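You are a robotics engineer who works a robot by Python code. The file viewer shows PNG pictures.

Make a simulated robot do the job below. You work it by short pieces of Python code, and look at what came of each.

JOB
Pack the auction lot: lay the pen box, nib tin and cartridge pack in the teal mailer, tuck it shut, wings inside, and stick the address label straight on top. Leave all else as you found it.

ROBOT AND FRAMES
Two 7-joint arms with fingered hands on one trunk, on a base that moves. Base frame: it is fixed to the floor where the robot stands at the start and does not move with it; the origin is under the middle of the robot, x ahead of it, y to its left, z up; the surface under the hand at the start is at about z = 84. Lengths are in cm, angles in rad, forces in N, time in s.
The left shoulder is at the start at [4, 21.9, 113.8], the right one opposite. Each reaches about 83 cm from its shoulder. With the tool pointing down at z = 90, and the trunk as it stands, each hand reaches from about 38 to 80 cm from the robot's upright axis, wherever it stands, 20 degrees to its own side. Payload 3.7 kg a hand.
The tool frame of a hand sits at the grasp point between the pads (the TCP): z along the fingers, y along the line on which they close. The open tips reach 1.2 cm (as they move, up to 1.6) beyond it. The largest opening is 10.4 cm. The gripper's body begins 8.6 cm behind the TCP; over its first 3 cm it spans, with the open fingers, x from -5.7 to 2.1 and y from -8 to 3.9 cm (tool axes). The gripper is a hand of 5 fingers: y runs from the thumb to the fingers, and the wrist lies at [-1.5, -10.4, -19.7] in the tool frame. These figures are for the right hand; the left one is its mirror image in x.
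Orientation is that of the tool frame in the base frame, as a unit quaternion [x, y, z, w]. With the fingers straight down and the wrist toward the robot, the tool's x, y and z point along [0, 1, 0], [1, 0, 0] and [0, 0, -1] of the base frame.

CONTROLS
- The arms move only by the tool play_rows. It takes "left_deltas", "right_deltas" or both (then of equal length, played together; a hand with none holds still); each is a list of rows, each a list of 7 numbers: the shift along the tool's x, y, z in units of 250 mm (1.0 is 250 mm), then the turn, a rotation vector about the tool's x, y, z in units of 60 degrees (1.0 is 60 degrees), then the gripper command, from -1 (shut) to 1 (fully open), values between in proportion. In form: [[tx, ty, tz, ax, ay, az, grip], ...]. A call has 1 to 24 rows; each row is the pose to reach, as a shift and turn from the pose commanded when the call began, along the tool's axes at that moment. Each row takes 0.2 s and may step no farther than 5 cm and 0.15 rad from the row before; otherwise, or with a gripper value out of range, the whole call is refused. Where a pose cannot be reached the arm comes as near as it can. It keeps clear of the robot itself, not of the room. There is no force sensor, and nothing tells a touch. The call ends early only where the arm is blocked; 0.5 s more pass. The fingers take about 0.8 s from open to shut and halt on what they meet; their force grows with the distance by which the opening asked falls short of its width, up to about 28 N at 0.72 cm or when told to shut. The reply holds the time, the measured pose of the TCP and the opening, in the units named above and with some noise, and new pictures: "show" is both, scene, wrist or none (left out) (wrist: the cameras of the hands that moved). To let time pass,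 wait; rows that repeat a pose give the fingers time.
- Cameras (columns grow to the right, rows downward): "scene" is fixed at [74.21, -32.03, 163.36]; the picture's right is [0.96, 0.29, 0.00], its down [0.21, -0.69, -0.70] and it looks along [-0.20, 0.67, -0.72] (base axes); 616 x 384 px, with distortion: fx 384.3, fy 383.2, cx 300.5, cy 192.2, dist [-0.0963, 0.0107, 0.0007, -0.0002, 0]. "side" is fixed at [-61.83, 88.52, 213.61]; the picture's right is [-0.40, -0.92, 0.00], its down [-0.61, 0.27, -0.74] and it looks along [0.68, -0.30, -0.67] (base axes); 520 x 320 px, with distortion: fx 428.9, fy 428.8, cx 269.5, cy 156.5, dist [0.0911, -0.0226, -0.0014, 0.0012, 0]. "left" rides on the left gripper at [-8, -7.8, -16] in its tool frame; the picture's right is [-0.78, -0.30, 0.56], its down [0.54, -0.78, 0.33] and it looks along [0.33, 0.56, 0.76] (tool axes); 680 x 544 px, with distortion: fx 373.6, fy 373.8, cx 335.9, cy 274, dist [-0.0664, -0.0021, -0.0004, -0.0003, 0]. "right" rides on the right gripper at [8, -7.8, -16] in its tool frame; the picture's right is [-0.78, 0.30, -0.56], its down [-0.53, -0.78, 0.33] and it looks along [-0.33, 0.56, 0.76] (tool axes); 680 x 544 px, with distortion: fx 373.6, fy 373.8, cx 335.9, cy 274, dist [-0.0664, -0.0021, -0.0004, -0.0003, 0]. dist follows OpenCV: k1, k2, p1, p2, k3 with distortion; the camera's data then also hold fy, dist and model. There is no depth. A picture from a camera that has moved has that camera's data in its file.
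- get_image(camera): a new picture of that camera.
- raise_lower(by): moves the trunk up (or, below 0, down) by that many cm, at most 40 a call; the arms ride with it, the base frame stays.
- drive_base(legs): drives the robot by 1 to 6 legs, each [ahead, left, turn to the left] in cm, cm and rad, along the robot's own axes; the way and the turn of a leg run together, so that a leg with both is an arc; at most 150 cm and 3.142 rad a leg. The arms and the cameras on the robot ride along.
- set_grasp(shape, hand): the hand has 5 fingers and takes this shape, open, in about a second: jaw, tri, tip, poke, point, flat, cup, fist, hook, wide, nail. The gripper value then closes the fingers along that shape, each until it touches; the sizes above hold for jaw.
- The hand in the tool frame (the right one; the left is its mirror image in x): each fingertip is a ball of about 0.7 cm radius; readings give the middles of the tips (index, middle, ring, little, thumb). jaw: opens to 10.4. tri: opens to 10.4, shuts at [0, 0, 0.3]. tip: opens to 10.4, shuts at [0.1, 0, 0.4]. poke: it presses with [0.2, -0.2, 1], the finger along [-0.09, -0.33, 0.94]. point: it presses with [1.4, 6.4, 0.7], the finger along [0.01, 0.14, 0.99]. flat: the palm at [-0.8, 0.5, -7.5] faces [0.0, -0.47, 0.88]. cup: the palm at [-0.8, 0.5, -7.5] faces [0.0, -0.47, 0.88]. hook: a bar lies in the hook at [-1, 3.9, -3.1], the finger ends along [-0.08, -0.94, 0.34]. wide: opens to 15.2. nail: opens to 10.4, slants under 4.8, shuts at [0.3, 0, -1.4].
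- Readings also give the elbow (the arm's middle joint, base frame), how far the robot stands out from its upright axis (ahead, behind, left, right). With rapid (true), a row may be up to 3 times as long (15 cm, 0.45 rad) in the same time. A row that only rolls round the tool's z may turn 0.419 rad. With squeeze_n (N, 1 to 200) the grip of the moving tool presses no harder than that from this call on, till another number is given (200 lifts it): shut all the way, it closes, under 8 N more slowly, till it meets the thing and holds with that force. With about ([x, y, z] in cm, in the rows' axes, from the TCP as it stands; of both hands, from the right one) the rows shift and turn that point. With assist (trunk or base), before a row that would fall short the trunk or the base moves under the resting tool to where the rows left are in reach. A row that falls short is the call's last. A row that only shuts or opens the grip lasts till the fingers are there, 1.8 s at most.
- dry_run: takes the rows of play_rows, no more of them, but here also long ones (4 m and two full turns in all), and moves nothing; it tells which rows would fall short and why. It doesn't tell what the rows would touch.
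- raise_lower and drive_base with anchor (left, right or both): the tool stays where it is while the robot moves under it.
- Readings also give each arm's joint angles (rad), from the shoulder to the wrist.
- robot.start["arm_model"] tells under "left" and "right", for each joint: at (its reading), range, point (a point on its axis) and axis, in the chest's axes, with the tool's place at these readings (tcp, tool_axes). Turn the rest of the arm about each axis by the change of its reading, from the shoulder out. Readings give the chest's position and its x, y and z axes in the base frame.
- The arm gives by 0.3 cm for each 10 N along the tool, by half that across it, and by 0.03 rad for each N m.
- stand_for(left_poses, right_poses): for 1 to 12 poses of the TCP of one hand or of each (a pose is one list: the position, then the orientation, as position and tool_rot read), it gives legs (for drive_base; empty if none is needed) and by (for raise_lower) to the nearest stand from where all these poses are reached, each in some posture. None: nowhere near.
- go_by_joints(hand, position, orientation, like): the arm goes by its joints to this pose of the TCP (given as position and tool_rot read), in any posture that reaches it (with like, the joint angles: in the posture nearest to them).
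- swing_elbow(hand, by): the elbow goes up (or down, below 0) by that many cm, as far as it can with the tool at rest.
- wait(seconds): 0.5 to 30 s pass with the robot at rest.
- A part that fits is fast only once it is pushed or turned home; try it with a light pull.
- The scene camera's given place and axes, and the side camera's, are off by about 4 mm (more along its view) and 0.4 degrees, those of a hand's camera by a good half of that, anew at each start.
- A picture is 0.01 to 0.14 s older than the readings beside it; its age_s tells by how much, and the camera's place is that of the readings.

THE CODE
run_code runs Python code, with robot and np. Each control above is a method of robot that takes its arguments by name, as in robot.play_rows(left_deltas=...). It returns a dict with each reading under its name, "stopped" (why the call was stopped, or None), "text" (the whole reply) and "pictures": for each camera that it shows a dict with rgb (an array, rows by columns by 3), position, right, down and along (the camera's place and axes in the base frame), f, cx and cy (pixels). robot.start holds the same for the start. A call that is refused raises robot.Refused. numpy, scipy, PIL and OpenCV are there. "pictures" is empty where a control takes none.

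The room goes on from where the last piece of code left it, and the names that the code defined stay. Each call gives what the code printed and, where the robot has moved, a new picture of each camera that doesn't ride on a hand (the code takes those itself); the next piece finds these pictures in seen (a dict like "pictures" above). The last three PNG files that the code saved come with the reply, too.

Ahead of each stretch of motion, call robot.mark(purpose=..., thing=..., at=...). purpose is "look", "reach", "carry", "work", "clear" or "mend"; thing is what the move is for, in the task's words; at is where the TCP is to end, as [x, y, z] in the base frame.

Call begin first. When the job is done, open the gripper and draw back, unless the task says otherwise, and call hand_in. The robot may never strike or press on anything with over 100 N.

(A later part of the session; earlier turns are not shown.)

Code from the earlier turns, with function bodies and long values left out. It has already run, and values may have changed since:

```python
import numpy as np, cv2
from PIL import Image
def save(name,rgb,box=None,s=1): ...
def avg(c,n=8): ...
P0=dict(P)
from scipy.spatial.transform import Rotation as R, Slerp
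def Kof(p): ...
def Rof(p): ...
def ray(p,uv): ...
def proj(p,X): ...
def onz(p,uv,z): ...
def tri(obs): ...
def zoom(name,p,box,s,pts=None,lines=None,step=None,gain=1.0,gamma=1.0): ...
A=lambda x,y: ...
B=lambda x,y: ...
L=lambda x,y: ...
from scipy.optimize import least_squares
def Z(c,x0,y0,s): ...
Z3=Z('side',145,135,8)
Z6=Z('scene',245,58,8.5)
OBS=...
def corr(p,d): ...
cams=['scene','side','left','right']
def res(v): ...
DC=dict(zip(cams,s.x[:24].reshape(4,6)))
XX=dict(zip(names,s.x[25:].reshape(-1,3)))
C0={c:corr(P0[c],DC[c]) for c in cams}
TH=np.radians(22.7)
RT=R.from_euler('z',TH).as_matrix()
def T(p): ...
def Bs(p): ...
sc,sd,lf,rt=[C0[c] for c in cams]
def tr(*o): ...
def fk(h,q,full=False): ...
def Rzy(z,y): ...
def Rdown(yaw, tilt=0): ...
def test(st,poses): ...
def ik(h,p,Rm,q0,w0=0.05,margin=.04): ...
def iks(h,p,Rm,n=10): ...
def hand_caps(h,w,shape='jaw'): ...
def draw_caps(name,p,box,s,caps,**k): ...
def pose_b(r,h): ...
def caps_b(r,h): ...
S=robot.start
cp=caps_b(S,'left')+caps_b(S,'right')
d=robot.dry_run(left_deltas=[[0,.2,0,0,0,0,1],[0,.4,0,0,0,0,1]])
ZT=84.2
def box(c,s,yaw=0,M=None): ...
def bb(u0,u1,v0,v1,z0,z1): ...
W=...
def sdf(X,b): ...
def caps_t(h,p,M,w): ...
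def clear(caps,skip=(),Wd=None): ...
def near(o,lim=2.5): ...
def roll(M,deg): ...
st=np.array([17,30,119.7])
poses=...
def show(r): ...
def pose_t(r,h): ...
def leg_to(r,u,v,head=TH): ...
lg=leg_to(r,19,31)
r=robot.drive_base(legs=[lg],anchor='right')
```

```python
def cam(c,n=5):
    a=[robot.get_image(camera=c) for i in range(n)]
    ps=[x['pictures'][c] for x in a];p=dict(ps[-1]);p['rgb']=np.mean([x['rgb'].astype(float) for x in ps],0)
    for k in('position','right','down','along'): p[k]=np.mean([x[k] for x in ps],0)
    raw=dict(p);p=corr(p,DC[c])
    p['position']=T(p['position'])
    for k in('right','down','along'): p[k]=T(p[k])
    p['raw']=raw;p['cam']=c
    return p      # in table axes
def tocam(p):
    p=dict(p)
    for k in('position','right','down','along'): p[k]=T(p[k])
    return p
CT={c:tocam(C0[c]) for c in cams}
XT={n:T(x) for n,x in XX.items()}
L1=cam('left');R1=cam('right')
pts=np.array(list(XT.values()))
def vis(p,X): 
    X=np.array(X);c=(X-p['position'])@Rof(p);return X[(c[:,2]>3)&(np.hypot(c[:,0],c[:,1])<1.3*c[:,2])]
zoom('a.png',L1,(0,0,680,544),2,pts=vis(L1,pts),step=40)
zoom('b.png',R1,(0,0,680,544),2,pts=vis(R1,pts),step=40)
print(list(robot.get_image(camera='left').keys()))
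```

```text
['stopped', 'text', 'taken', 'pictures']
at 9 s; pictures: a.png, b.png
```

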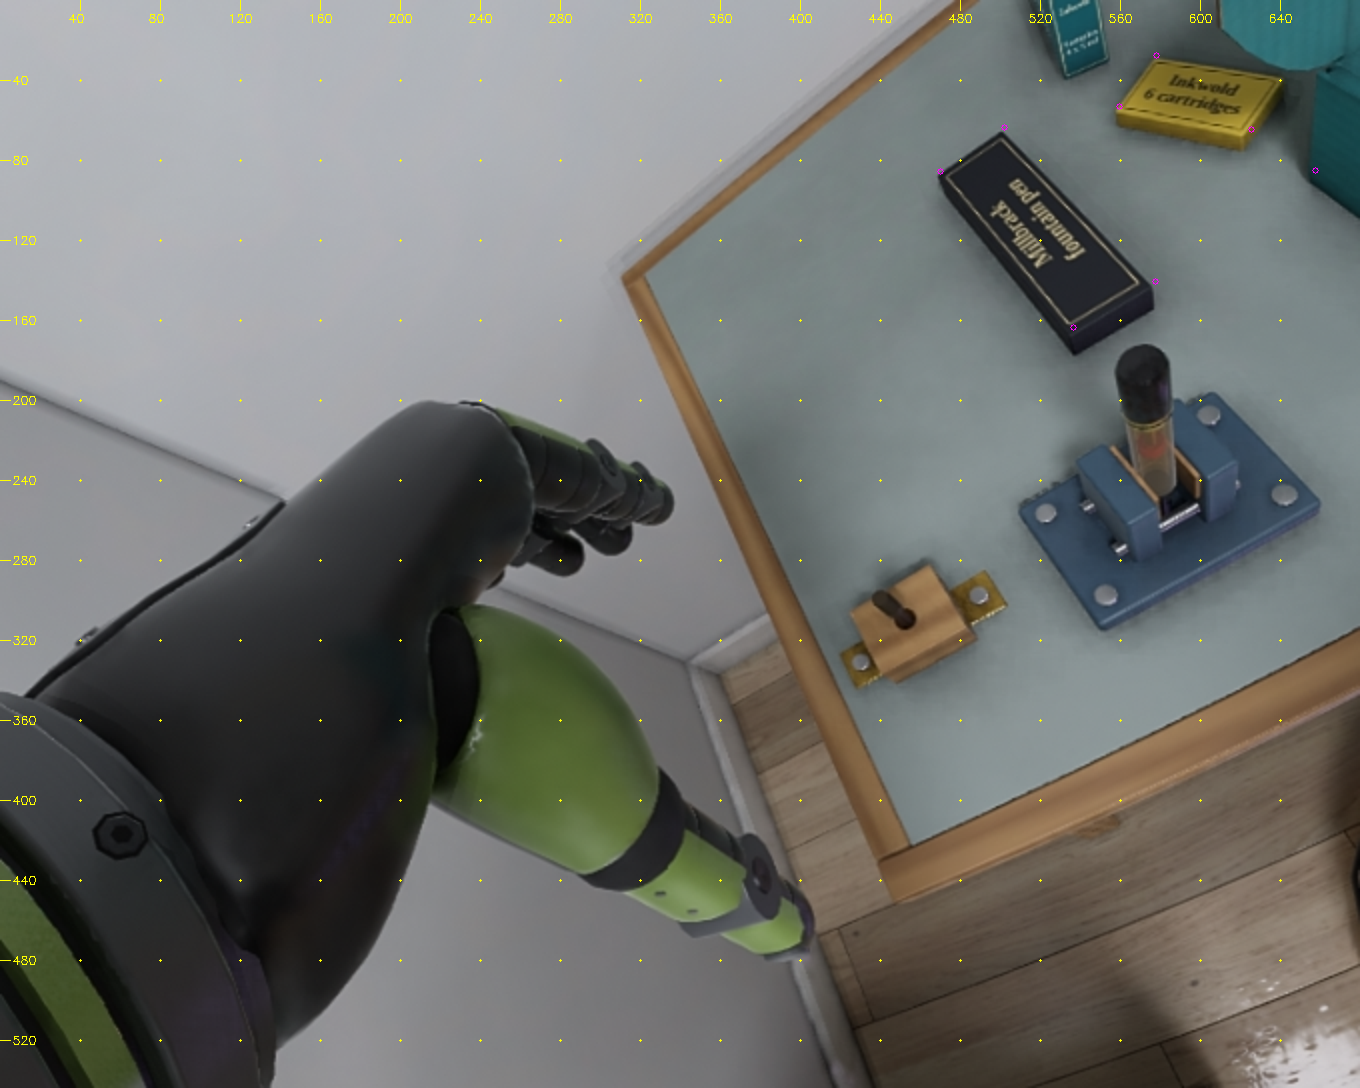

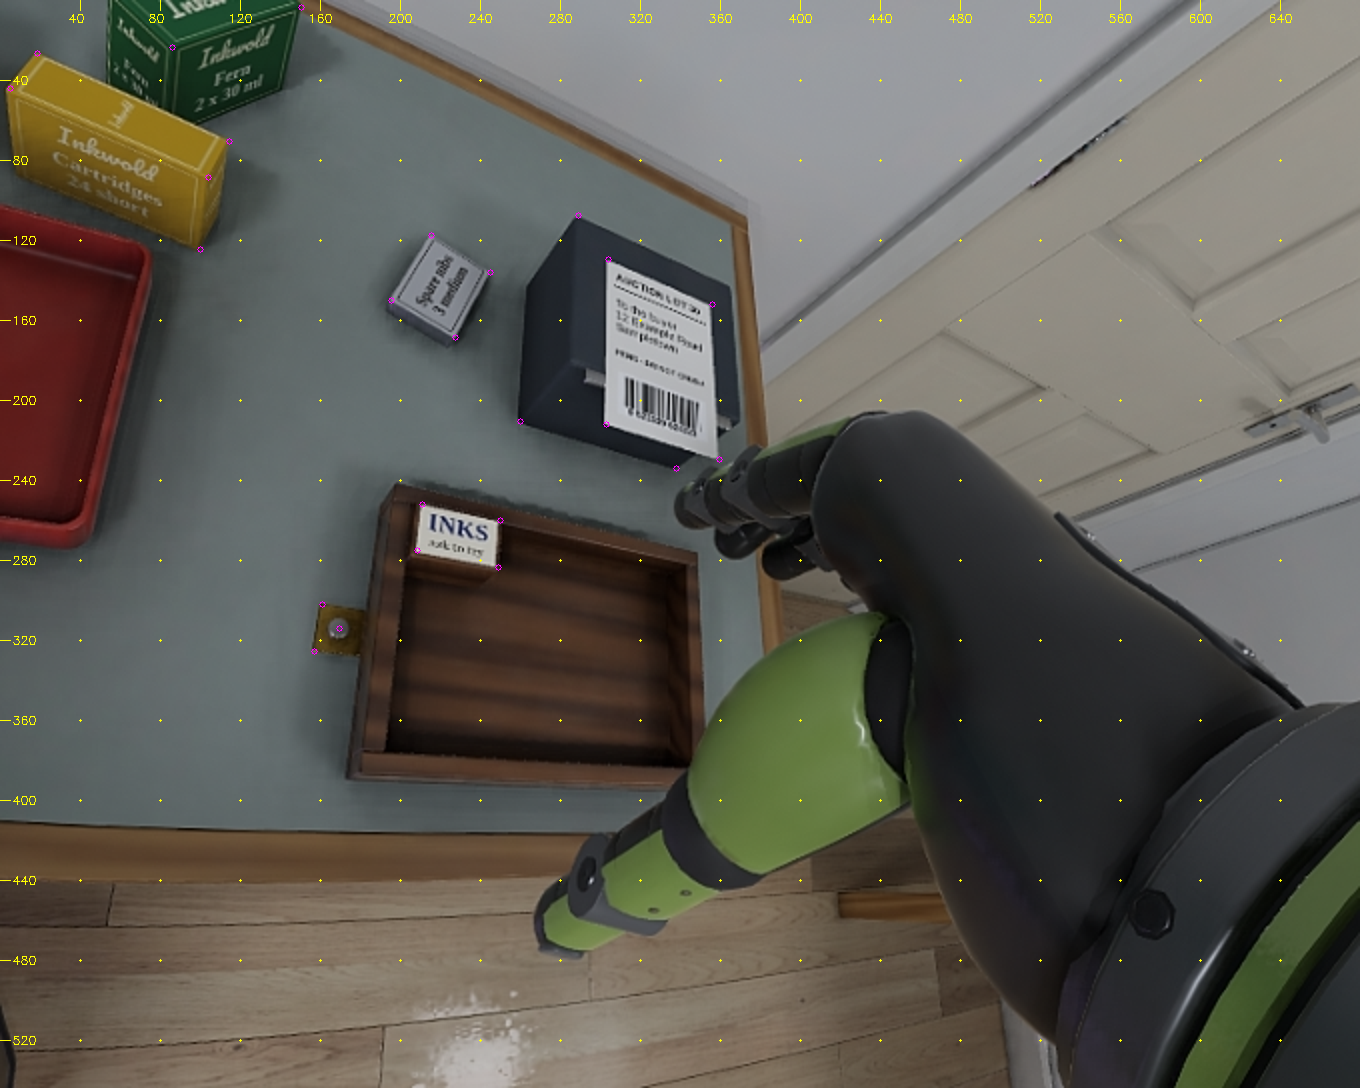

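```python
zoom('a.png',L1,(460,0,680,200),5.5,step=20,gamma=.7)
zoom('b.png',L1,(410,165,680,350),4.5,step=20,gamma=.8)
SD1=cam('side');SC1=cam('scene')
zoom('c.png',CT['side'],(140,220,230,310),10,step=10,gamma=.8)
```

```text
at 9 s; pictures: a.png, b.png, c.png
```

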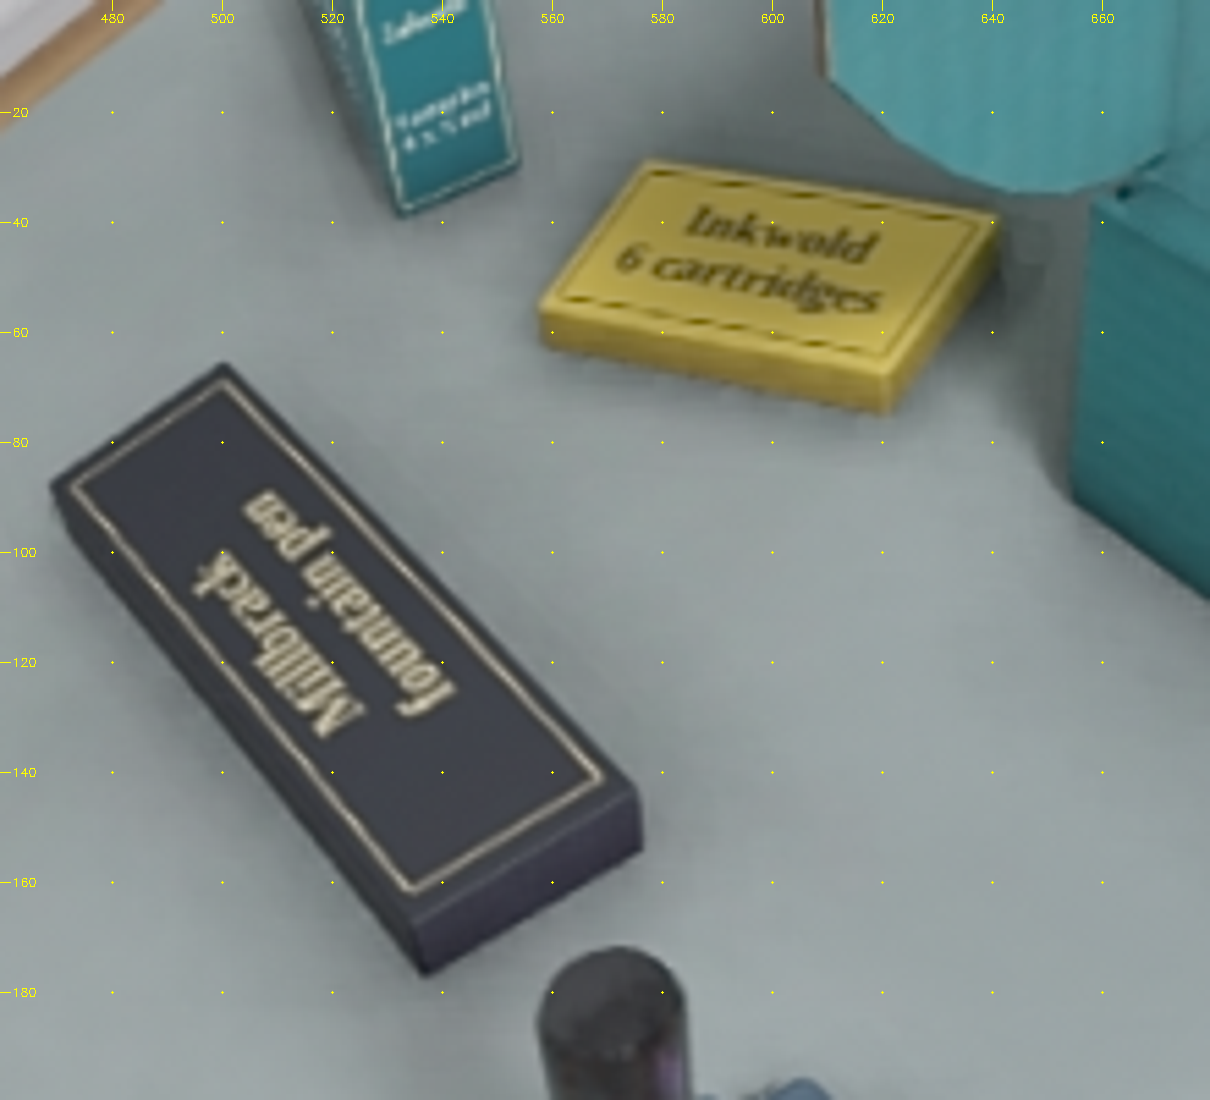

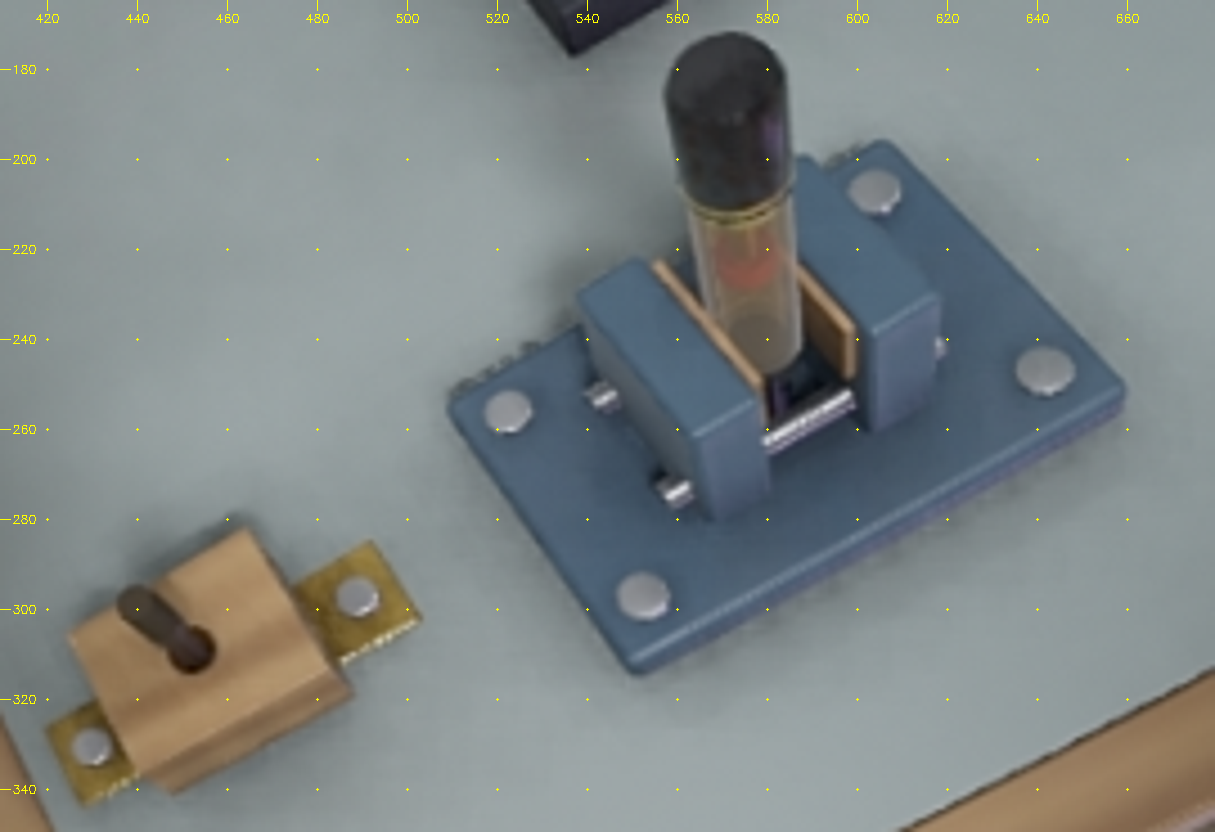

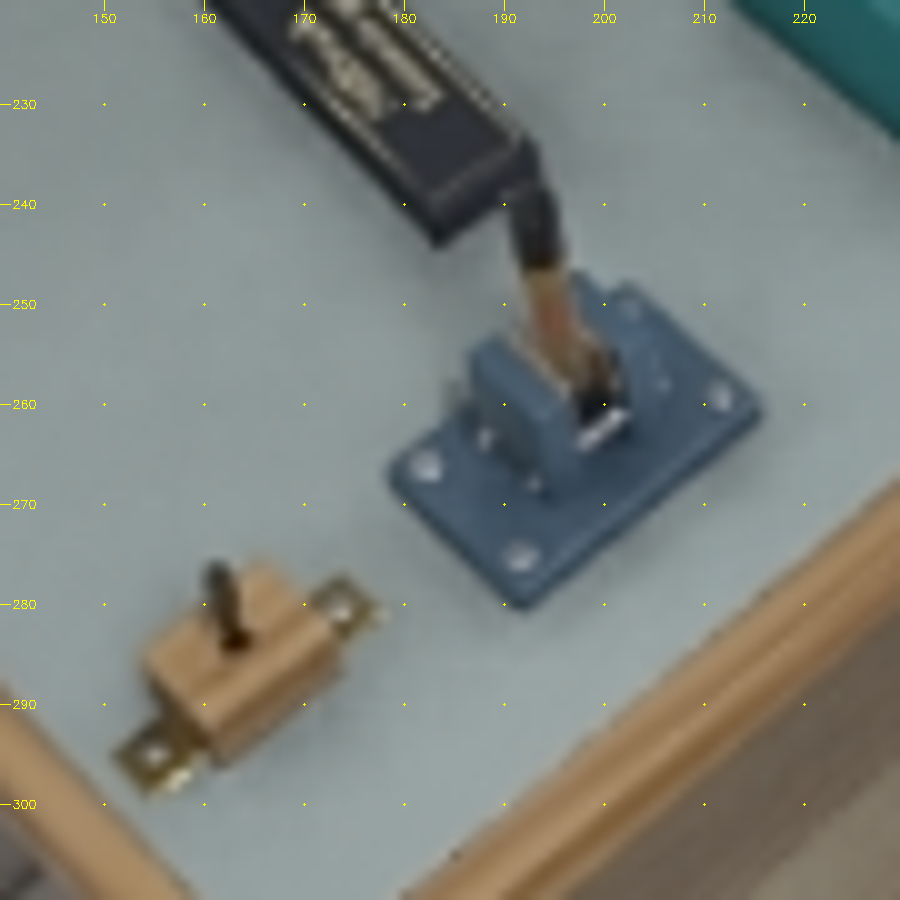

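```python
VIEW={c:(c,P0[c]) for c in cams}
VIEW['L1']=('left',L1['raw']);VIEW['R1']=('right',R1['raw'])
Y1=Z('L1',460,0,5.5);Y2=Z('L1',410,165,4.5);Y3=Z('side',140,220,10);Y4=Z('R1',0,0,2)
OBS['penFL'].append(Y1(49,486));OBS['penFR'].append(Y1(224,361));OBS['penNL'].append(Y1(417,924));OBS['penNR'].append(Y1(637,789))
OBS['T_penNLb']=[Y1(426,978),Y3(437,249)];OBS['T_penNRb']=[Y1(644,850),Z6(435,516)]
OBS['cFL'].append(Y1(539,305));OBS['cFR'].append(Y1(645,160));OBS['cNL'].append(Y1(888,374));OBS['cNR']=[Y1(1001,215),Z6(654,683)]
OBS['T_cNLb']=[Y1(888,415),Z3(474,646)]
OBS['T_BLb'].append(Y1(1072,495))
OBS['s1']=[Y2(507,411),Y3(427,466),Z6(108,368)];OBS['s2']=[Y2(643,595),Y3(521,556)];OBS['s3']=[Y2(1045,370),Y3(722,398),Z6(118,481)];OBS['s4']=[Y2(875,190),Z6(244,470)]
OBS['s1']=[Y2(507,411),Y3(427,466),Z6(233,362)];OBS['s2']=[Y2(643,595),Y3(521,556),Z6(110,368)]
OBS['s5']=[Y2(357,596),Y3(342,611)];OBS['s6']=[Y2(91,746),Y3(155,755)]
OBS['vpen']=[Y2(727,85),Z6(163,143)]
for n,q in dict(labFL=(607,260),labFR=(711,304),labNL=(604,423),labNR=(718,458),i1=(421,505),i2=(499,520),i3=(416,549),i4=(498,566),screw=(338,627)).items(): OBS[n].append(Y4(*q))
from scipy.sparse import lil_matrix
def BA():
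    global DC,ZT,XT,CT
    names=list(OBS)
    X0=[]
    for n in names:
        o=[(corr(VIEW[v][1],DC[VIEW[v][0]]),uv) for v,uv in OBS[n]]
        X0.append(tri(o)[0] if len(o)>1 else onz(o[0][0],o[0][1],84.2))
    hv=[v for v in VIEW if VIEW[v][0] in('left','right')]
    byv={v:([i for i,n in enumerate(names) for vv,uv in OBS[n] if vv==v],np.array([uv for n in names for vv,uv in OBS[n] if vv==v])) for v in VIEW}
    ti=[i for i,n in enumerate(names) if n.startswith('T_')];k0=25+6*len(hv)
    def res(x):
        D=dict(zip(cams,x[:24].reshape(4,6)));E=dict(zip(hv,x[25:k0].reshape(-1,6)));X=x[k0:].reshape(-1,3);r=[]
        for c in cams:
            k=1 if c in('scene','side') else .55
            r+=[D[c][:3]/(np.array([.3,.3,.5])*k),D[c][3:]/(.005*k)]
        for v in hv: r+=[E[v][:3]/.04,E[v][3:]/.001]
        for v,(c,p) in VIEW.items():
            if len(byv[v][0]): r.append(((proj(corr(p,D[c]+E.get(v,0)),X[byv[v][0]])-byv[v][1])/.5).ravel())
        r.append((X[ti,2]-x[24])/.05)
        return np.concatenate(r)
    s=least_squares(res,np.r_[np.concatenate([DC[c] for c in cams]),ZT,np.zeros(6*len(hv)),np.ravel(X0)],loss='soft_l1',x_scale='jac',max_nfev=40)
    DC=dict(zip(cams,s.x[:24].reshape(4,6)));ZT=s.x[24];X=s.x[k0:].reshape(-1,3);XT={n:T(x) for n,x in zip(names,X)}
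    CT={v:tocam(corr(p,DC[c])) for v,(c,p) in VIEW.items()}
    print('ZT',ZT,'cost',s.cost,{c:(d[:3],np.degrees(d[3:])) for c,d in DC.items()})
def rep(keys):
    for n in OBS:
        if any(n.startswith(k) for k in keys): print(n,XT[n],[float(np.round(np.linalg.norm(proj(CT[v],XT[n])[0]-uv),1)) for v,uv in OBS[n]])
BA();rep([''])
```

```text
ZT 84.0604369428837 cost 26.92417296559055 {'scene': (array([0.05, 0.06, 0.5 ]), array([-0.24,  0.38, -0.43])), 'side': (array([-0.11, -0.07, -0.27]), array([ 0.17, -0.04,  0.05])), 'left': (array([-0.09,  0.06,  0.06]), array([-0.15,  0.04, -0.15])), 'right': (array([0.12, 0.18, 0.04]), array([-0.07,  0.04, -0.01]))}
labFL [ 79.77 -22.26  91.45] [0.4, 0.2, 0.1, 0.4]
labFR [ 79.75 -29.93  91.57] [0.1, 0.1, 0.3, 0.2]
labNL [ 68.28 -22.26  91.31] [0.4, 0.2, 0.2, 0.5]
labNR [ 68.31 -29.9   91.39] [0.3, 0.0, 0.2, 0.4]
tinNL [ 76.46 -11.44  85.2 ] [0.3, 0.3, 0.2]
tinFL [ 82.51 -13.18  85.09] [0.3, 0.2, 0.5]
tinFR [ 81.23 -17.07  85.22] [0.2, 0.1, 0.2]
tinNR [ 75.33 -15.36  85.26] [0.2, 0.4, 0.2]
i1 [ 62.93 -13.98  87.64] [0.3, 0.2, 0.4]
i2 [ 63.02 -18.06  87.66] [0.2, 0.1, 0.2]
i3 [ 60.44 -13.96  87.77] [0.2, 0.6, 0.5]
i4 [ 60.37 -18.09  87.8 ] [0.1, 0.2, 0.3]
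y1 [76.47 -1.48 89.48] [0.1, 0.4, 0.6]
y2 [79.19 -1.82 89.51] [0.4, 0.6, 0.2]
y3 [77.36  7.04 89.72] [0.3, 0.4]
y4 [80.18  6.9  89.53] [0.2, 0.3]
T_y5 [76.5  -1.51 84.05] [0.1, 0.2]
screw [ 57.1  -11.5   84.33] [0.3, 0.4, 0.5]
br1 [ 58.25 -10.59  84.01] [0.3, 0.5]
br2 [ 55.88 -10.57  83.98] [0.2, 0.4]
g1 [85.48  5.12 90.31] [0.2, 0.3]
g2 [92.77  0.52 90.16] [0.2, 0.4, 0.3]
g3 [90.34 -2.97 90.19] [0.8, 0.5, 0.3]
g4 [83.26  1.83 90.08] [0.7, 0.4]
FRt [53.15 19.83 91.48] [0.5, 0.4]
T_FRb [53.18 19.79 84.06] [0.1, 0.3]
BRt [68.07 19.8  91.35] [0.8, 0.3, 0.5]
FLt [53.1  42.83 91.49] [0.4, 0.4]
T_FLb [53.16 42.95 84.06] [0.0]
T_BRb [68.14 19.76 84.06] [0.0]
T_BLb [68.05 43.05 84.06] [0.6, 0.4]
wingR [ 68.31  14.57 102.71] [0.4, 0.1]
lidR [ 67.63  21.02 105.91] [0.5, 1.0]
T_dNL [ 71.7  -20.22  84.06] [0.1, 0.3]
T_dNR [ 71.68 -31.92  84.07] [0.3, 0.1]
dFL [ 82.37 -20.19  91.33] [0.2, 0.2, 0.2]
penFL [83.43 57.02 85.75] [0.2, 0.2, 0.3]
penFR [83.11 52.35 85.87] [0.1, 0.1, 0.2]
penNL [67.02 57.86 85.85] [0.4, 1.0, 0.5]
penNR [66.75 53.31 85.93] [0.1, 0.4, 0.3]
cFL [79.27 46.86 85.19] [0.3, 0.3, 0.3]
cFR [81.01 42.94 85.16] [0.1, 0.3, 0.2]
cNL [72.22 43.81 85.08] [0.5, 0.4, 0.4]
T_penNLb [66.91 57.99 84.06] [0.2, 0.3]
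T_penNRb [66.65 53.35 84.06] [0.3, 0.4]
cNR [73.82 39.95 85.28] [0.4, 0.3]
T_cNLb [72.15 43.88 84.06] [0.3, 0.5]
s1 [59.21 64.36 85.08] [0.3, 0.2, 0.6]
s2 [53.94 64.32 85.1 ] [0.2, 0.0, 0.7]
s3 [53.9  55.48 85.22] [0.2, 0.4, 0.2]
s4 [59.09 55.54 85.42] [0.3, 0.2]
s5 [57.63 69.48 83.77] [0.3, 0.5]
s6 [57.52 76.91 84.05] [0.2, 0.3]
vpen [56.44 59.96 98.05] [0.3, 0.4]
at 9 s; pictures: none, as the robot has not moved
```

```python
from scipy.ndimage import gaussian_filter1d
ZT=84.05
W['table']=bb(46.8,100,-40.5,80,78,ZT);W['visepen']=bb(55.3,57.8,58.8,61.1,88,98.8);W['visepost']=bb(54,59,57,63,ZT,89.5)
for k,b in dict(front=bb(53.15,53.5,19.8,42.95,ZT,91.5),back=bb(67.75,68.1,19.8,42.95,ZT,91.5),sideR=bb(53.15,68.1,19.8,20.7,ZT,91.5),sideL=bb(53.15,68.1,42.05,42.95,ZT,91.5)).items(): W[k]=b
LAST=r;CMD={};GW={'left':10.4,'right':10.4}
for h in('left','right'): CMD[h]=pose_t(r,h)
def chest(r=None):
    r=r or LAST;return T(r['chest position']),RT.T@np.array(r['chest axes']).T
def plan(h,wps,step=4.2,astep=.135,sig=.12,n=None,start=None,ease=(.25,.3),gstep=3.0):
    p0,M0,g0=start or (CMD[h][0],CMD[h][1],GW[h]);K=[(np.array(p0,float),M0,g0)]
    for w in wps:
        K.append((np.array(w[0],float) if w[0] is not None else K[-1][0],w[1] if w[1] is not None else K[-1][1],w[2] if len(w)>2 and w[2] is not None else K[-1][2]))
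    sp=[(w[3] if len(w)>3 else 1.) for w in wps]
    d=[max(np.linalg.norm(b[0]-a[0])/step,np.linalg.norm(R.from_matrix(a[1].T@b[1]).as_rotvec())/astep,abs(a[2]-b[2])/gstep,1e-3)/k for a,b,k in zip(K[:-1],K[1:],sp)]
    s=np.r_[0,np.cumsum(d)];N=400;t=np.linspace(0,s[-1],N)
    Ps=np.array([np.interp(t,s,[k[0][i] for k in K]) for i in range(3)]).T
    Qs=Slerp(s,R.from_matrix([k[1] for k in K]))(t).as_quat()
    for i in range(1,N):
        if Qs[i]@Qs[i-1]<0: Qs[i]*=-1
    G=np.interp(t,s,[k[2] for k in K]);V=np.c_[Ps,Qs,G]
    if len(wps)>1 and sig>0:
        Vp=np.r_[2*V[0]-V[:0:-1],V,2*V[-1]-V[-2::-1]];sg=min(sig*N if sig<.5 else sig/s[-1]*N,N/4)
        V=gaussian_filter1d(Vp,sg,axis=0)[N-1:2*N-1]
    # speed profile: ramps about one row and a half at each end
    ra,rb=1.5,2.0;Tt=s[-1]+(ra+rb)/2
    n=n or int(np.ceil(Tt));tt=np.linspace(0,1,500);v=np.minimum(1,np.minimum(tt*Tt/ra,(1-tt)*Tt/rb))+1e-3;c=np.cumsum(v);c=(c-c[0])/(c[-1]-c[0])
    u=np.interp(np.arange(1,n+1)/n,tt,c)*(N-1);out=[]
    for x in u:
        i=min(int(x),N-2);f=x-i;w=V[i]*(1-f)+V[i+1]*f;out.append((w[:3],R.from_quat(w[3:7]).as_matrix(),float(w[7])))
    return out
def rows(h,path,ref=None):
    p0,M0=ref or CMD[h]
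    return [[*map(float,(M0.T@(p-p0))/25),*map(float,R.from_matrix(M0.T@M).as_rotvec()/(np.pi/3)),float(np.clip(g/5.2-1,-1,1))] for p,M,g in path]
def brief(r,hs=('left','right')):
    print('t',r['time'],'stopped:',r['stopped'])
    for h in hs:
        p,M=pose_t(r,h);print(h,p,'err',p-CMD[h][0],'rot err',np.degrees(R.from_matrix(M@CMD[h][1].T).as_rotvec()),'w',r[h+'_grip_width'],'elbow',T(r[h+'_elbow']),'q',r[h+'_joint angles'])
        print('   tips',(p+np.array(r[h+'_fingertips'])@M.T).round(2).tolist())
def play(left=None,right=None,**kw):
    global LAST
    PP={h:list(p) for h,p in(('left',left),('right',right)) if p};n=max(map(len,PP.values()))
    for h in PP: PP[h]+=[PP[h][-1]]*(n-len(PP[h]))
    for i in range(0,n,24):
        r=robot.play_rows(**{h+'_deltas':rows(h,p[i:i+24]) for h,p in PP.items()},**kw);LAST=r
        for h,p in PP.items(): e=p[i:i+24][-1];CMD[h]=(e[0],e[1]);GW[h]=e[2]
        if r['stopped']:
            print('STOPPED',r['text'])
            for h in PP: CMD[h]=pose_t(r,h)
            break
    brief(r,PP);return r
def check(h,path,held=None,lim=2.0,skip=(),dry=True,q=None,Wd=None,capf=None):
    c,Rc=chest();q=np.array(LAST[h+'_joint angles']) if q is None else q;best={};em=0;Q=[]
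    for i,(p,M,g) in enumerate(path):
        q,e=ik(h,Rc.T@(p-c),Rc.T@M,q);em=max(em,e);Q.append(q)
        pts=fk(h,q,True)[2]@Rc.T+c
        cp=(capf or caps_t)(h,p,M,g)+[('fore',pts[3],pts[5],4.3),('upper',pts[1],pts[3],5.5)]
        if held: cp+=[('held',p+M@a,p+M@b,rr) for a,b,rr in held]
        for k,v in clear(cp,skip,Wd).items():
            if k not in best or v[0]<best[k][0]: best[k]=(v[0],v[1],i)
    print(h,len(path),'rows; ik err',round(em,2),'q end',q,'elbow',pts[3],'\n   near',near(best,lim))
    if dry: print('   dry:',robot.dry_run(**{h+'_deltas':rows(h,path[:24])})['text'].split('\n')[0][:600])
    return q
Mpen=Rdown(-93.1);ppen=np.array([75.05,55.15,85.75])
pa=plan('left',[([73,58.5,101],Rdown(-82),7.0),(ppen+[0,0,5],Mpen,6.6)])
check('left',pa+[(ppen,Mpen,6.6)],lim=6)
```

```text
left 16 rows; ik err 7.75 q end [-1.11  2.53  0.47  1.49  2.82 -0.6  -1.68] elbow [ 46.92  70.63 129.05] 
   near {'table': (0.4, 'f0', 15), 'wingL': (4.9, 'f0', 12)}
   dry: left hand would fall short: row 13, 14, 15, 16 (row 13: joint 1, 5 at its end (1 is at the shoulder); short by 3.1 cm and 0.07 rad; another posture of the arm reaches the last pose; with assist the robot looks for a place from which the rows are in reach)
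at 9 s; pictures: scene, side
```

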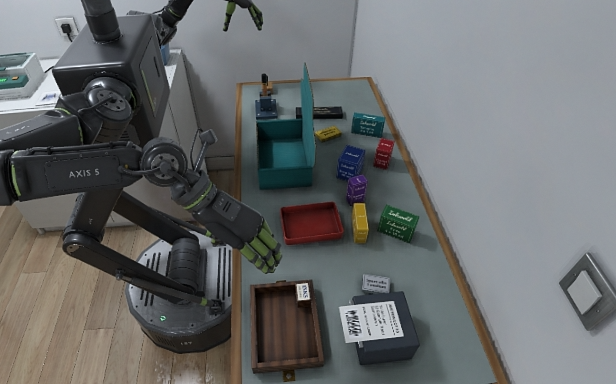

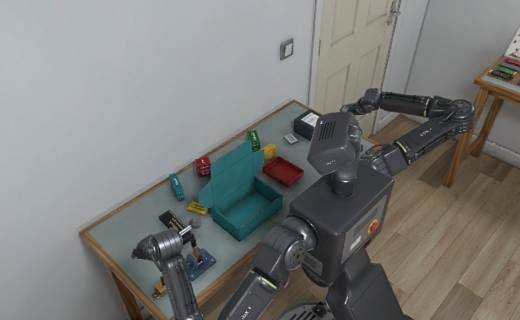

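```python
for wp in [ [([62,58,108],Rdown(-15),8),([74,56,101],Rdown(-75),7)],
            [([66,62,106],Rdown(-5),8),([75,56,99],Rdown(-70),7)],
            [([58,54,109],Rdown(-30),8),([73,55.5,103],Rdown(-85),7)] ]:
    pa=plan('left',wp+[(ppen+[0,0,5],Mpen,6.6)])
    check('left',pa+[(ppen,Mpen,6.6)],lim=6)
```

```text
left 19 rows; ik err 7.75 q end [-1.11  2.53  0.47  1.49  2.82 -0.6  -1.68] elbow [ 46.92  70.63 129.05] 
   near {'table': (0.4, 'f0', 18), 'wingL': (4.7, 'f0', 12)}
   dry: left hand would fall short: row 16, 17, 18, 19 (row 16: joint 1, 5 at its end (1 is at the shoulder); short by 2.8 cm and 0.105 rad; another posture of the arm reaches the last pose; with assist the robot looks for a place from which the rows are in reach)
left 20 rows; ik err 7.75 q end [-1.11  2.53  0.47  1.49  2.82 -0.6  -1.68] elbow [ 46.92  70.63 129.05] 
   near {'table': (0.4, 'f0', 19), 'wingL': (4.9, 'f0', 18)}
   dry: left hand would fall short: row 16, 17, 18, 19, 20 (row 16: joint 1, 5 at its end (1 is at the shoulder); short by 1.0 cm and 0.052 rad; another posture of the arm reaches the last pose; with assist the robot looks for a place from which the rows are in reach)
left 19 rows; ik err 7.75 q end [-1.11  2.53  0.47  1.49  2.82 -0.6  -1.68] elbow [ 46.92  70.63 129.05] 
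   near {'table': (0.4, 'f0', 18), 'wingL': (1.7, 'f0', 10)}
   dry: left hand would fall short: row 16, 17, 18, 19 (row 16: joint 1, 5 at its end (1 is at the shoulder); short by 3.5 cm and 0.07 rad; another posture of the arm reaches the last pose; with assist the robot looks for a place from which the rows are in reach)
at 9 s; pictures: scene, side
```

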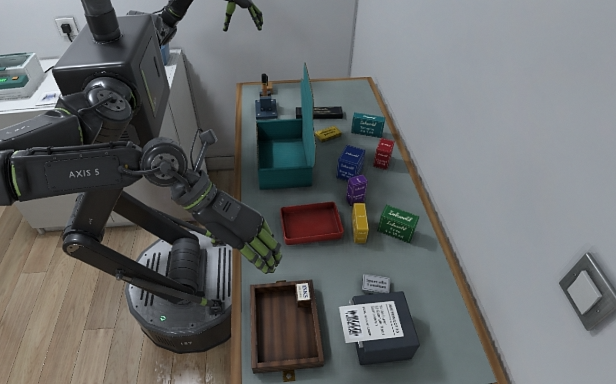

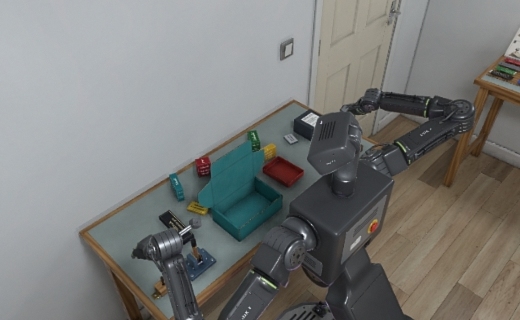

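```python
def jcheck(h,q1,w=10.4,lim=6,q0=None,held=None,n=21,pr=True,Wd=None):
    c,Rc=chest();q0=np.array(LAST[h+'_joint angles']) if q0 is None else q0;best={}
    for i,t in enumerate(np.linspace(0,1,n)):
        q=q0+t*(q1-q0);p,M,pts,_=fk(h,q,True);p=Rc@p+c;M=Rc@M;pts=pts@Rc.T+c
        cp=caps_t(h,p,M,w)+[('fore',pts[3],pts[5],4.3),('upper',pts[1],pts[3],5.5)]
        if held: cp+=[('held',p+M@a,p+M@b,rr) for a,b,rr in held]
        if pr and i%4==0: print('  ',i,p,'z',M[:,2],'y',M[:,1],'elbow',pts[3])
        for k,v in clear(cp,(),Wd).items():
            if k not in best or v[0]<best[k][0]: best[k]=(v[0],v[1],i)
    print('   near',near(best,lim))
def ikt(h,p,M,q0):
    c,Rc=chest();return ik(h,Rc.T@(np.array(p)-c),Rc.T@M,q0)
for z in (96,100):
  for q0 in ([1.2,.6,-.6,1.0,1.4,-1.65,-1.5],[1.2,.75,-1.0,1.0,1.8,-1.55,-1.5]):
    q1,e=ikt('left',[75.05,55.6,z],Mpen,q0);print(z,q1,e);jcheck('left',q1)
```

```text
96 [ 1.14  0.52 -0.62  0.94  1.48 -1.76 -1.34] 1.1561188084692545e-05
   0 [ 49.89  75.47 108.78] z [ 0.  0. -1.] y [1. 0. 0.] elbow [ 20.3   82.32 106.9 ]
   4 [ 53.86  75.57 103.75] z [-0.06 -0.13 -0.99] y [ 0.97 -0.24 -0.03] elbow [ 24.29  80.44 102.98]
   8 [59.31 72.28 99.05] z [-0.11 -0.2  -0.97] y [ 0.85 -0.53  0.02] elbow [ 30.02  77.99 100.75]
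   12 [65.21 66.48 95.98] z [-0.13 -0.2  -0.97] y [ 0.61 -0.79  0.08] elbow [ 36.68  75.02 100.85]
   16 [70.52 60.14 94.97] z [-0.1  -0.13 -0.99] y [ 0.28 -0.96  0.1 ] elbow [ 43.24  71.6  103.54]
   20 [75.05 55.6  96.  ] z [ 0. -0. -1.] y [-0.05 -1.    0.  ] elbow [ 48.7   67.87 108.64]
   near {'wingL': (4.4, 'f0', 19)}
96 [ 1.28  0.63 -1.03  0.94  1.8  -1.59 -1.35] 1.5756604617525716e-05
   0 [ 49.89  75.47 108.78] z [ 0.  0. -1.] y [1. 0. 0.] elbow [ 20.3   82.32 106.9 ]
   4 [ 54.46  73.24 103.57] z [-0.08 -0.15 -0.98] y [ 0.95 -0.32 -0.03] elbow [ 24.8   80.71 103.53]
   8 [60.   68.27 99.36] z [-0.14 -0.23 -0.96] y [ 0.77 -0.64  0.04] elbow [ 30.8   78.63 102.02]
   12 [65.4  62.02 96.65] z [-0.16 -0.23 -0.96] y [ 0.5  -0.86  0.12] elbow [ 37.4   76.12 102.94]
   16 [70.21 56.95 95.37] z [-0.12 -0.15 -0.98] y [ 0.2  -0.97  0.12] elbow [ 43.57  73.31 106.43]
   20 [75.05 55.6  96.  ] z [ 0. -0. -1.] y [-0.05 -1.    0.  ] elbow [ 48.31  70.35 112.2 ]
   near {'wingL': (2.9, 'f0', 16)}
100 [ 1.21  0.52 -0.62  0.95  1.49 -1.82 -1.29] 2.165144579404935e-05
   0 [ 49.89  75.47 108.78] z [ 0.  0. -1.] y [1. 0. 0.] elbow [ 20.3   82.32 106.9 ]
   4 [ 53.82  75.49 104.15] z [-0.06 -0.14 -0.99] y [ 0.97 -0.24 -0.03] elbow [ 24.5   80.45 103.02]
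   8 [ 59.31  72.14 100.08] z [-0.11 -0.21 -0.97] y [ 0.85 -0.53  0.02] elbow [ 30.51  78.   100.97]
   12 [65.28 66.37 97.89] z [-0.12 -0.21 -0.97] y [ 0.6  -0.79  0.09] elbow [ 37.4   75.03 101.46]
   16 [70.62 60.11 97.89] z [-0.09 -0.13 -0.99] y [ 0.28 -0.96  0.1 ] elbow [ 44.05  71.63 104.72]
   20 [ 75.05  55.6  100.  ] z [ 0. -0. -1.] y [-0.05 -1.    0.  ] elbow [ 49.33  67.9  110.47]
   near {'wingL': (4.4, 'f0', 19)}
100 [ 1.34  0.63 -1.02  0.95  1.81 -1.65 -1.31] 1.2726344597802958e-05
   0 [ 49.89  75.47 108.78] z [ 0.  0. -1.] y [1. 0. 0.] elbow [ 20.3   82.32 106.9 ]
   4 [ 54.42  73.21 103.99] z [-0.08 -0.16 -0.98] y [ 0.95 -0.32 -0.03] elbow [ 25.01  80.72 103.58]
   8 [ 59.99  68.23 100.43] z [-0.14 -0.23 -0.96] y [ 0.77 -0.64  0.04] elbow [ 31.24  78.64 102.28]
   12 [65.45 62.06 98.58] z [-0.16 -0.23 -0.96] y [ 0.49 -0.86  0.12] elbow [ 38.02  76.15 103.59]
   16 [70.3  57.05 98.3 ] z [-0.12 -0.14 -0.98] y [ 0.19 -0.97  0.12] elbow [ 44.19  73.36 107.63]
   20 [ 75.05  55.6  100.  ] z [ 0. -0. -1.] y [-0.05 -1.    0.  ] elbow [ 48.68  70.41 114.  ]
   near {'wingL': (3.0, 'f0', 17)}
at 9 s; pictures: none, as the robot has not moved
```

```python
def goj(h,p,M,like):
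    global LAST
    r=robot.go_by_joints(hand=h,position=Bs(p).tolist(),orientation=R.from_matrix(RT@M).as_quat().tolist(),like=[float(x) for x in like])
    LAST=r;CMD[h]=(np.array(p,float),M);brief(r,[h]);return r
robot.mark(purpose='reach',thing='pen box',at=Bs(ppen).tolist())
q1,e=ikt('left',[75.05,55.6,100],Mpen,[1.22,.55,-.7,1.0,1.5,-1.75,-1.3])
r=goj('left',[75.05,55.6,100],Mpen,q1)
pa=plan('left',[(ppen+[0,0,4.5],Mpen,6.6)],gstep=1.5)
check('left',pa+[(ppen,Mpen,6.6)],lim=6)
if not r['stopped']: r=play(left=pa)
L2=cam('left')
def rect(c,yaw,a,b,z):
    f=np.array([np.cos(np.radians(yaw)),np.sin(np.radians(yaw)),0]);g=np.array([-f[1],f[0],0]);c=np.array([c[0],c[1],z])
    return [c+f*a/2*i+g*b/2*j for i,j in[(1,1),(1,-1),(-1,-1),(-1,1),(1,1)]]
zoom('a.png',L2,(0,0,680,544),2,lines=[rect([75.05,55.15],-3.1,16.4,4.6,85.9),rect([76.6,43.4],23,7.75,4.25,85.17)],step=40,gamma=.8)
```

```text
t 12.7 stopped: None
left [75.22 55.44 99.88] err [ 0.17 -0.16 -0.12] rot err [ 0.09 -0.14 -0.15] w 10.37 elbow [ 49.38  68.59 110.83] q [1.218, 0.543, -0.665, 0.974, 1.539, -1.798, -1.276]
   tips [[74.33, 49.67, 99.66], [76.08, 49.52, 99.45], [77.61, 49.26, 99.91], [79.05, 49.49, 101.76], [75.53, 61.28, 99.72]]
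left 6 rows; ik err 0.0 q end [ 1.02  0.5  -0.7   0.84  1.48 -1.59 -1.5 ] elbow [ 47.8   66.95 105.2 ] 
   near {'table': (0.4, 'f0', 5), 'visepen': (4.1, 'fore', 5), 'wingL': (4.6, 'f0', 0)}
   dry: every row is in reach
t 15.0 stopped: None
left [75.07 55.1  90.43] err [ 0.02 -0.05  0.18] rot err [0.  0.  0.1] w 6.66 elbow [ 48.18  68.08 106.88] q [1.068, 0.532, -0.705, 0.939, 1.515, -1.648, -1.396]
   tips [[74.2, 51.12, 90.06], [75.88, 51.17, 89.99], [77.56, 50.81, 90.44], [79.08, 50.56, 91.61], [75.26, 59.21, 90.2]]
at 15 s; pictures: scene, side, a.png
```

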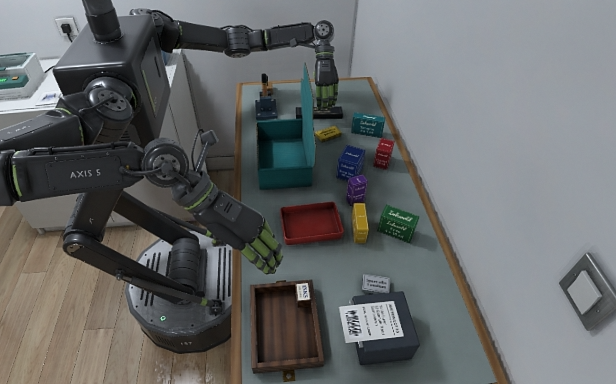

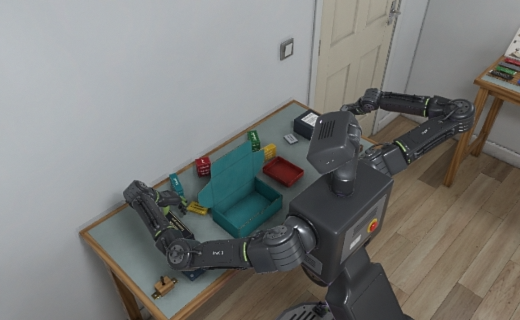

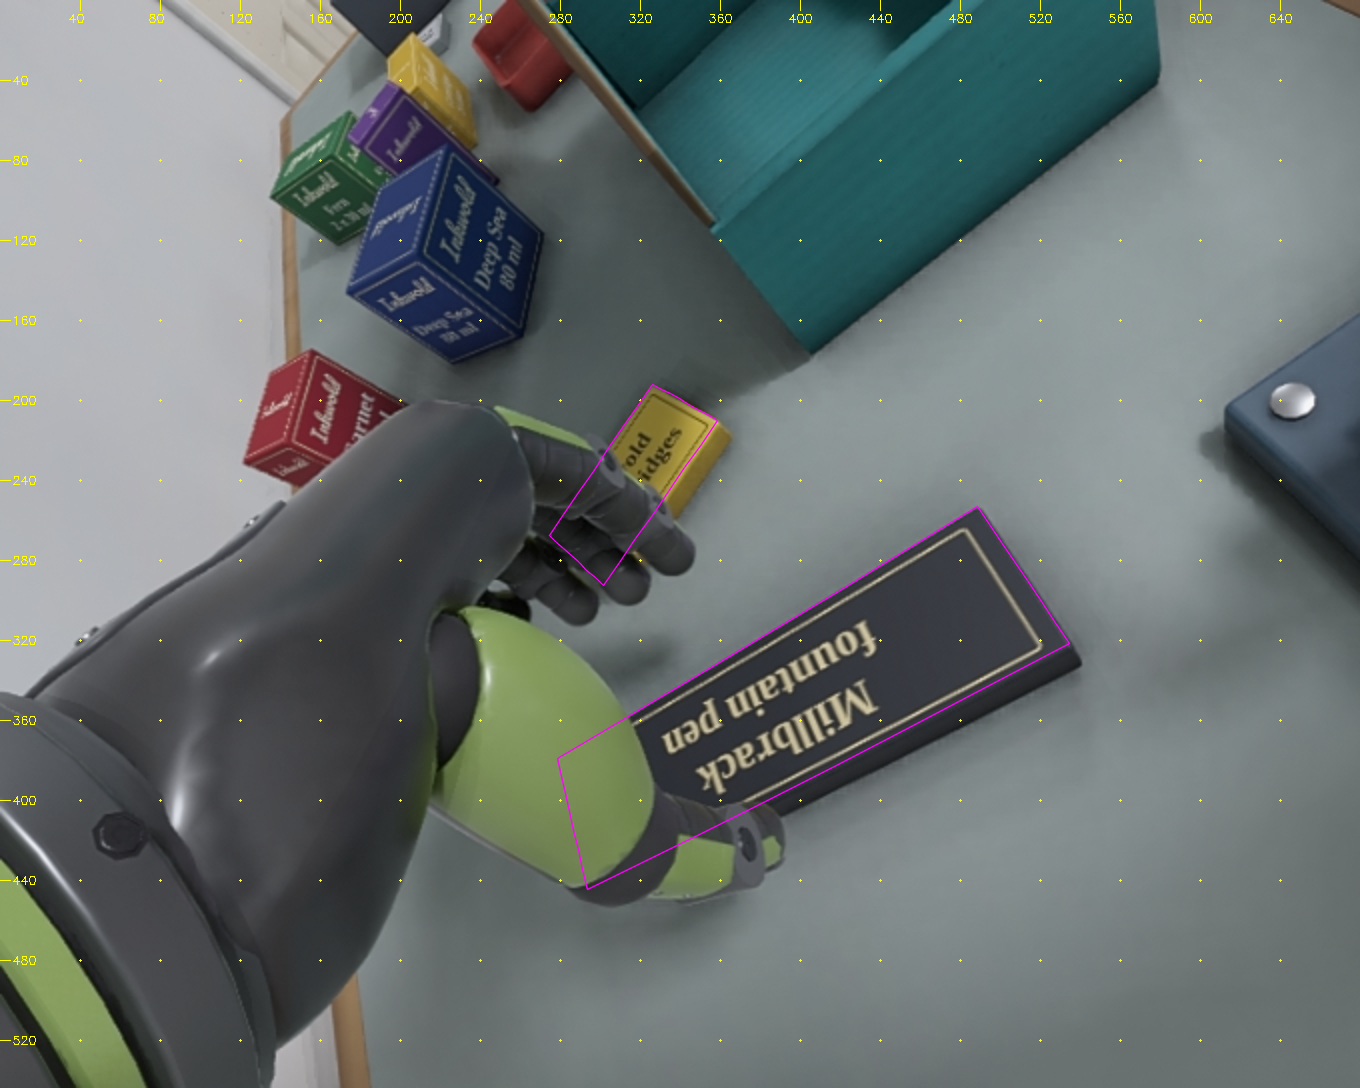

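```python
ppen=np.array([75.05,55.15,85.42])
pa=plan('left',[(ppen,Mpen,6.6)],step=2.5)
r=play(left=pa+[(ppen,Mpen,0)],squeeze_n=12)
def held_box(a,b,t,dz=.45,dx=0): return [(np.array([dx-a/2+t/2,y,dz]),np.array([dx+a/2-t/2,y,dz]),t/2) for y in(-b/2+t/2,0,b/2-t/2)]
hp=held_box(16.4,4.6,1.85)
capw=lambda w:(lambda h,p,M,g:caps_t(h,p,M,w))
ppl=np.array([60.7,31.38,85.42+.35])
pa=plan('left',[([75.3,55.8,96],Mpen),([71,56.5,103],Rdown(-75)),([58.5,49.5,103.5],Rdown(-15)),([58.5,36,101],Rdown(0)),([60.3,31.4,96],Rdown(0)),(ppl+[0,0,4],Rdown(0))],sig=1.0)
check('left',pa+[(ppl,Rdown(0),0)],held=hp,lim=4,capf=capw(4.6))
```

```text
t 17.6 stopped: None
left [75.09 55.1  85.49] err [ 0.04 -0.05  0.07] rot err [0.  0.  0.1] w 4.21 elbow [ 47.62  67.56 104.91] q [1.014, 0.499, -0.712, 0.852, 1.487, -1.58, -1.491]
   tips [[74.3, 52.32, 85.17], [76.03, 52.38, 85.08], [77.74, 52.29, 85.35], [79.17, 52.49, 86.73], [75.19, 58.18, 85.18]]
left 22 rows; ik err 0.0 q end [ 0.96  0.35 -1.41  2.    0.37 -1.69  1.46] elbow [ 47.95  61.9  101.76] 
   near {'table': (0.3, 'held', 21), 'wingL': (1.2, 'f0', 9), 'lid': (1.4, 'f0', 20), 'back': (1.8, 'f0', 21), 'front': (2.1, 'th', 21), 'visepen': (2.2, 'upper', 20), 'sideL': (2.4, 'held', 18), 'sideR': (2.5, 'held', 20)}
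   dry: every row is in reach
at 18 s; pictures: scene, side
```

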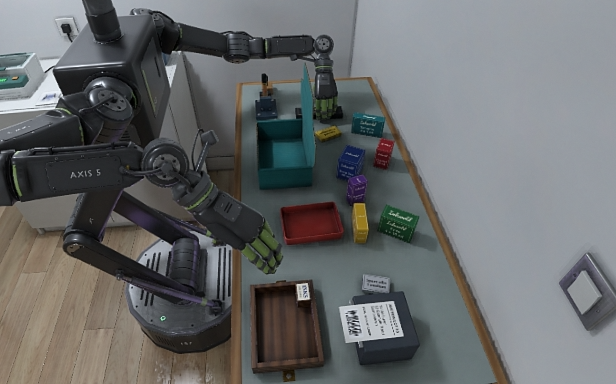

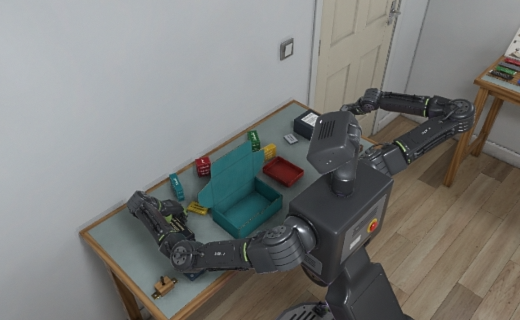

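```python
robot.mark(purpose='carry',thing='pen box',at=Bs(ppl).tolist())
pa=plan('left',[([75.3,56.2,96],Mpen),([70,58,104],Rdown(-70)),([57,51,104.5],Rdown(-15)),([58.3,35,101],Rdown(0)),([60.2,31.4,96.5],Rdown(0))],sig=1.0)
q=check('left',pa,held=hp,lim=5,capf=capw(4.6))
r=play(left=pa)
L3=cam('left')
def boxlines(u0=53.15,u1=68.1,v0=19.8,v1=42.95,z0=84.05,z1=91.47):
    c=[(u0,v0),(u1,v0),(u1,v1),(u0,v1),(u0,v0)]
    return [[(a,b,z) for a,b in c] for z in(z0,z1)]
p,M=pose_t(r,'left')
zoom('a.png',L3,(0,0,680,544),2,lines=boxlines()+[rect(p,90,16.4,4.6,p[2]+.42)],step=40,gamma=.8)
zoom('b.png',cam('side'),(140,130,320,310),6,gamma=.8)
```

```text
left 20 rows; ik err 0.0 q end [ 1.14  0.3  -1.25  2.11  0.6  -1.92  1.44] elbow [ 51.06  60.62 106.67] 
   near {'table': (1.4, 'held', 0), 'lid': (1.9, 'f0', 19), 'wingL': (3.3, 'f0', 9), 'visepen': (3.4, 'upper', 19), 'sideL': (4.7, 'held', 19), 'sideR': (4.8, 'held', 19)}
   dry: every row is in reach
t 22.1 stopped: None
left [60.28 31.42 96.38] err [ 0.08  0.02 -0.12] rot err [ 0.22  0.29 -0.37] w 3.99 elbow [ 52.75  61.99 113.47] q [1.388, 0.347, -1.489, 2.107, 0.787, -1.754, 1.639]
   tips [[62.87, 30.81, 96.02], [62.96, 32.48, 95.96], [62.98, 34.1, 96.35], [62.59, 35.67, 97.59], [57.24, 31.43, 96.04]]
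at 22 s; pictures: scene, side, a.png, b.png
```

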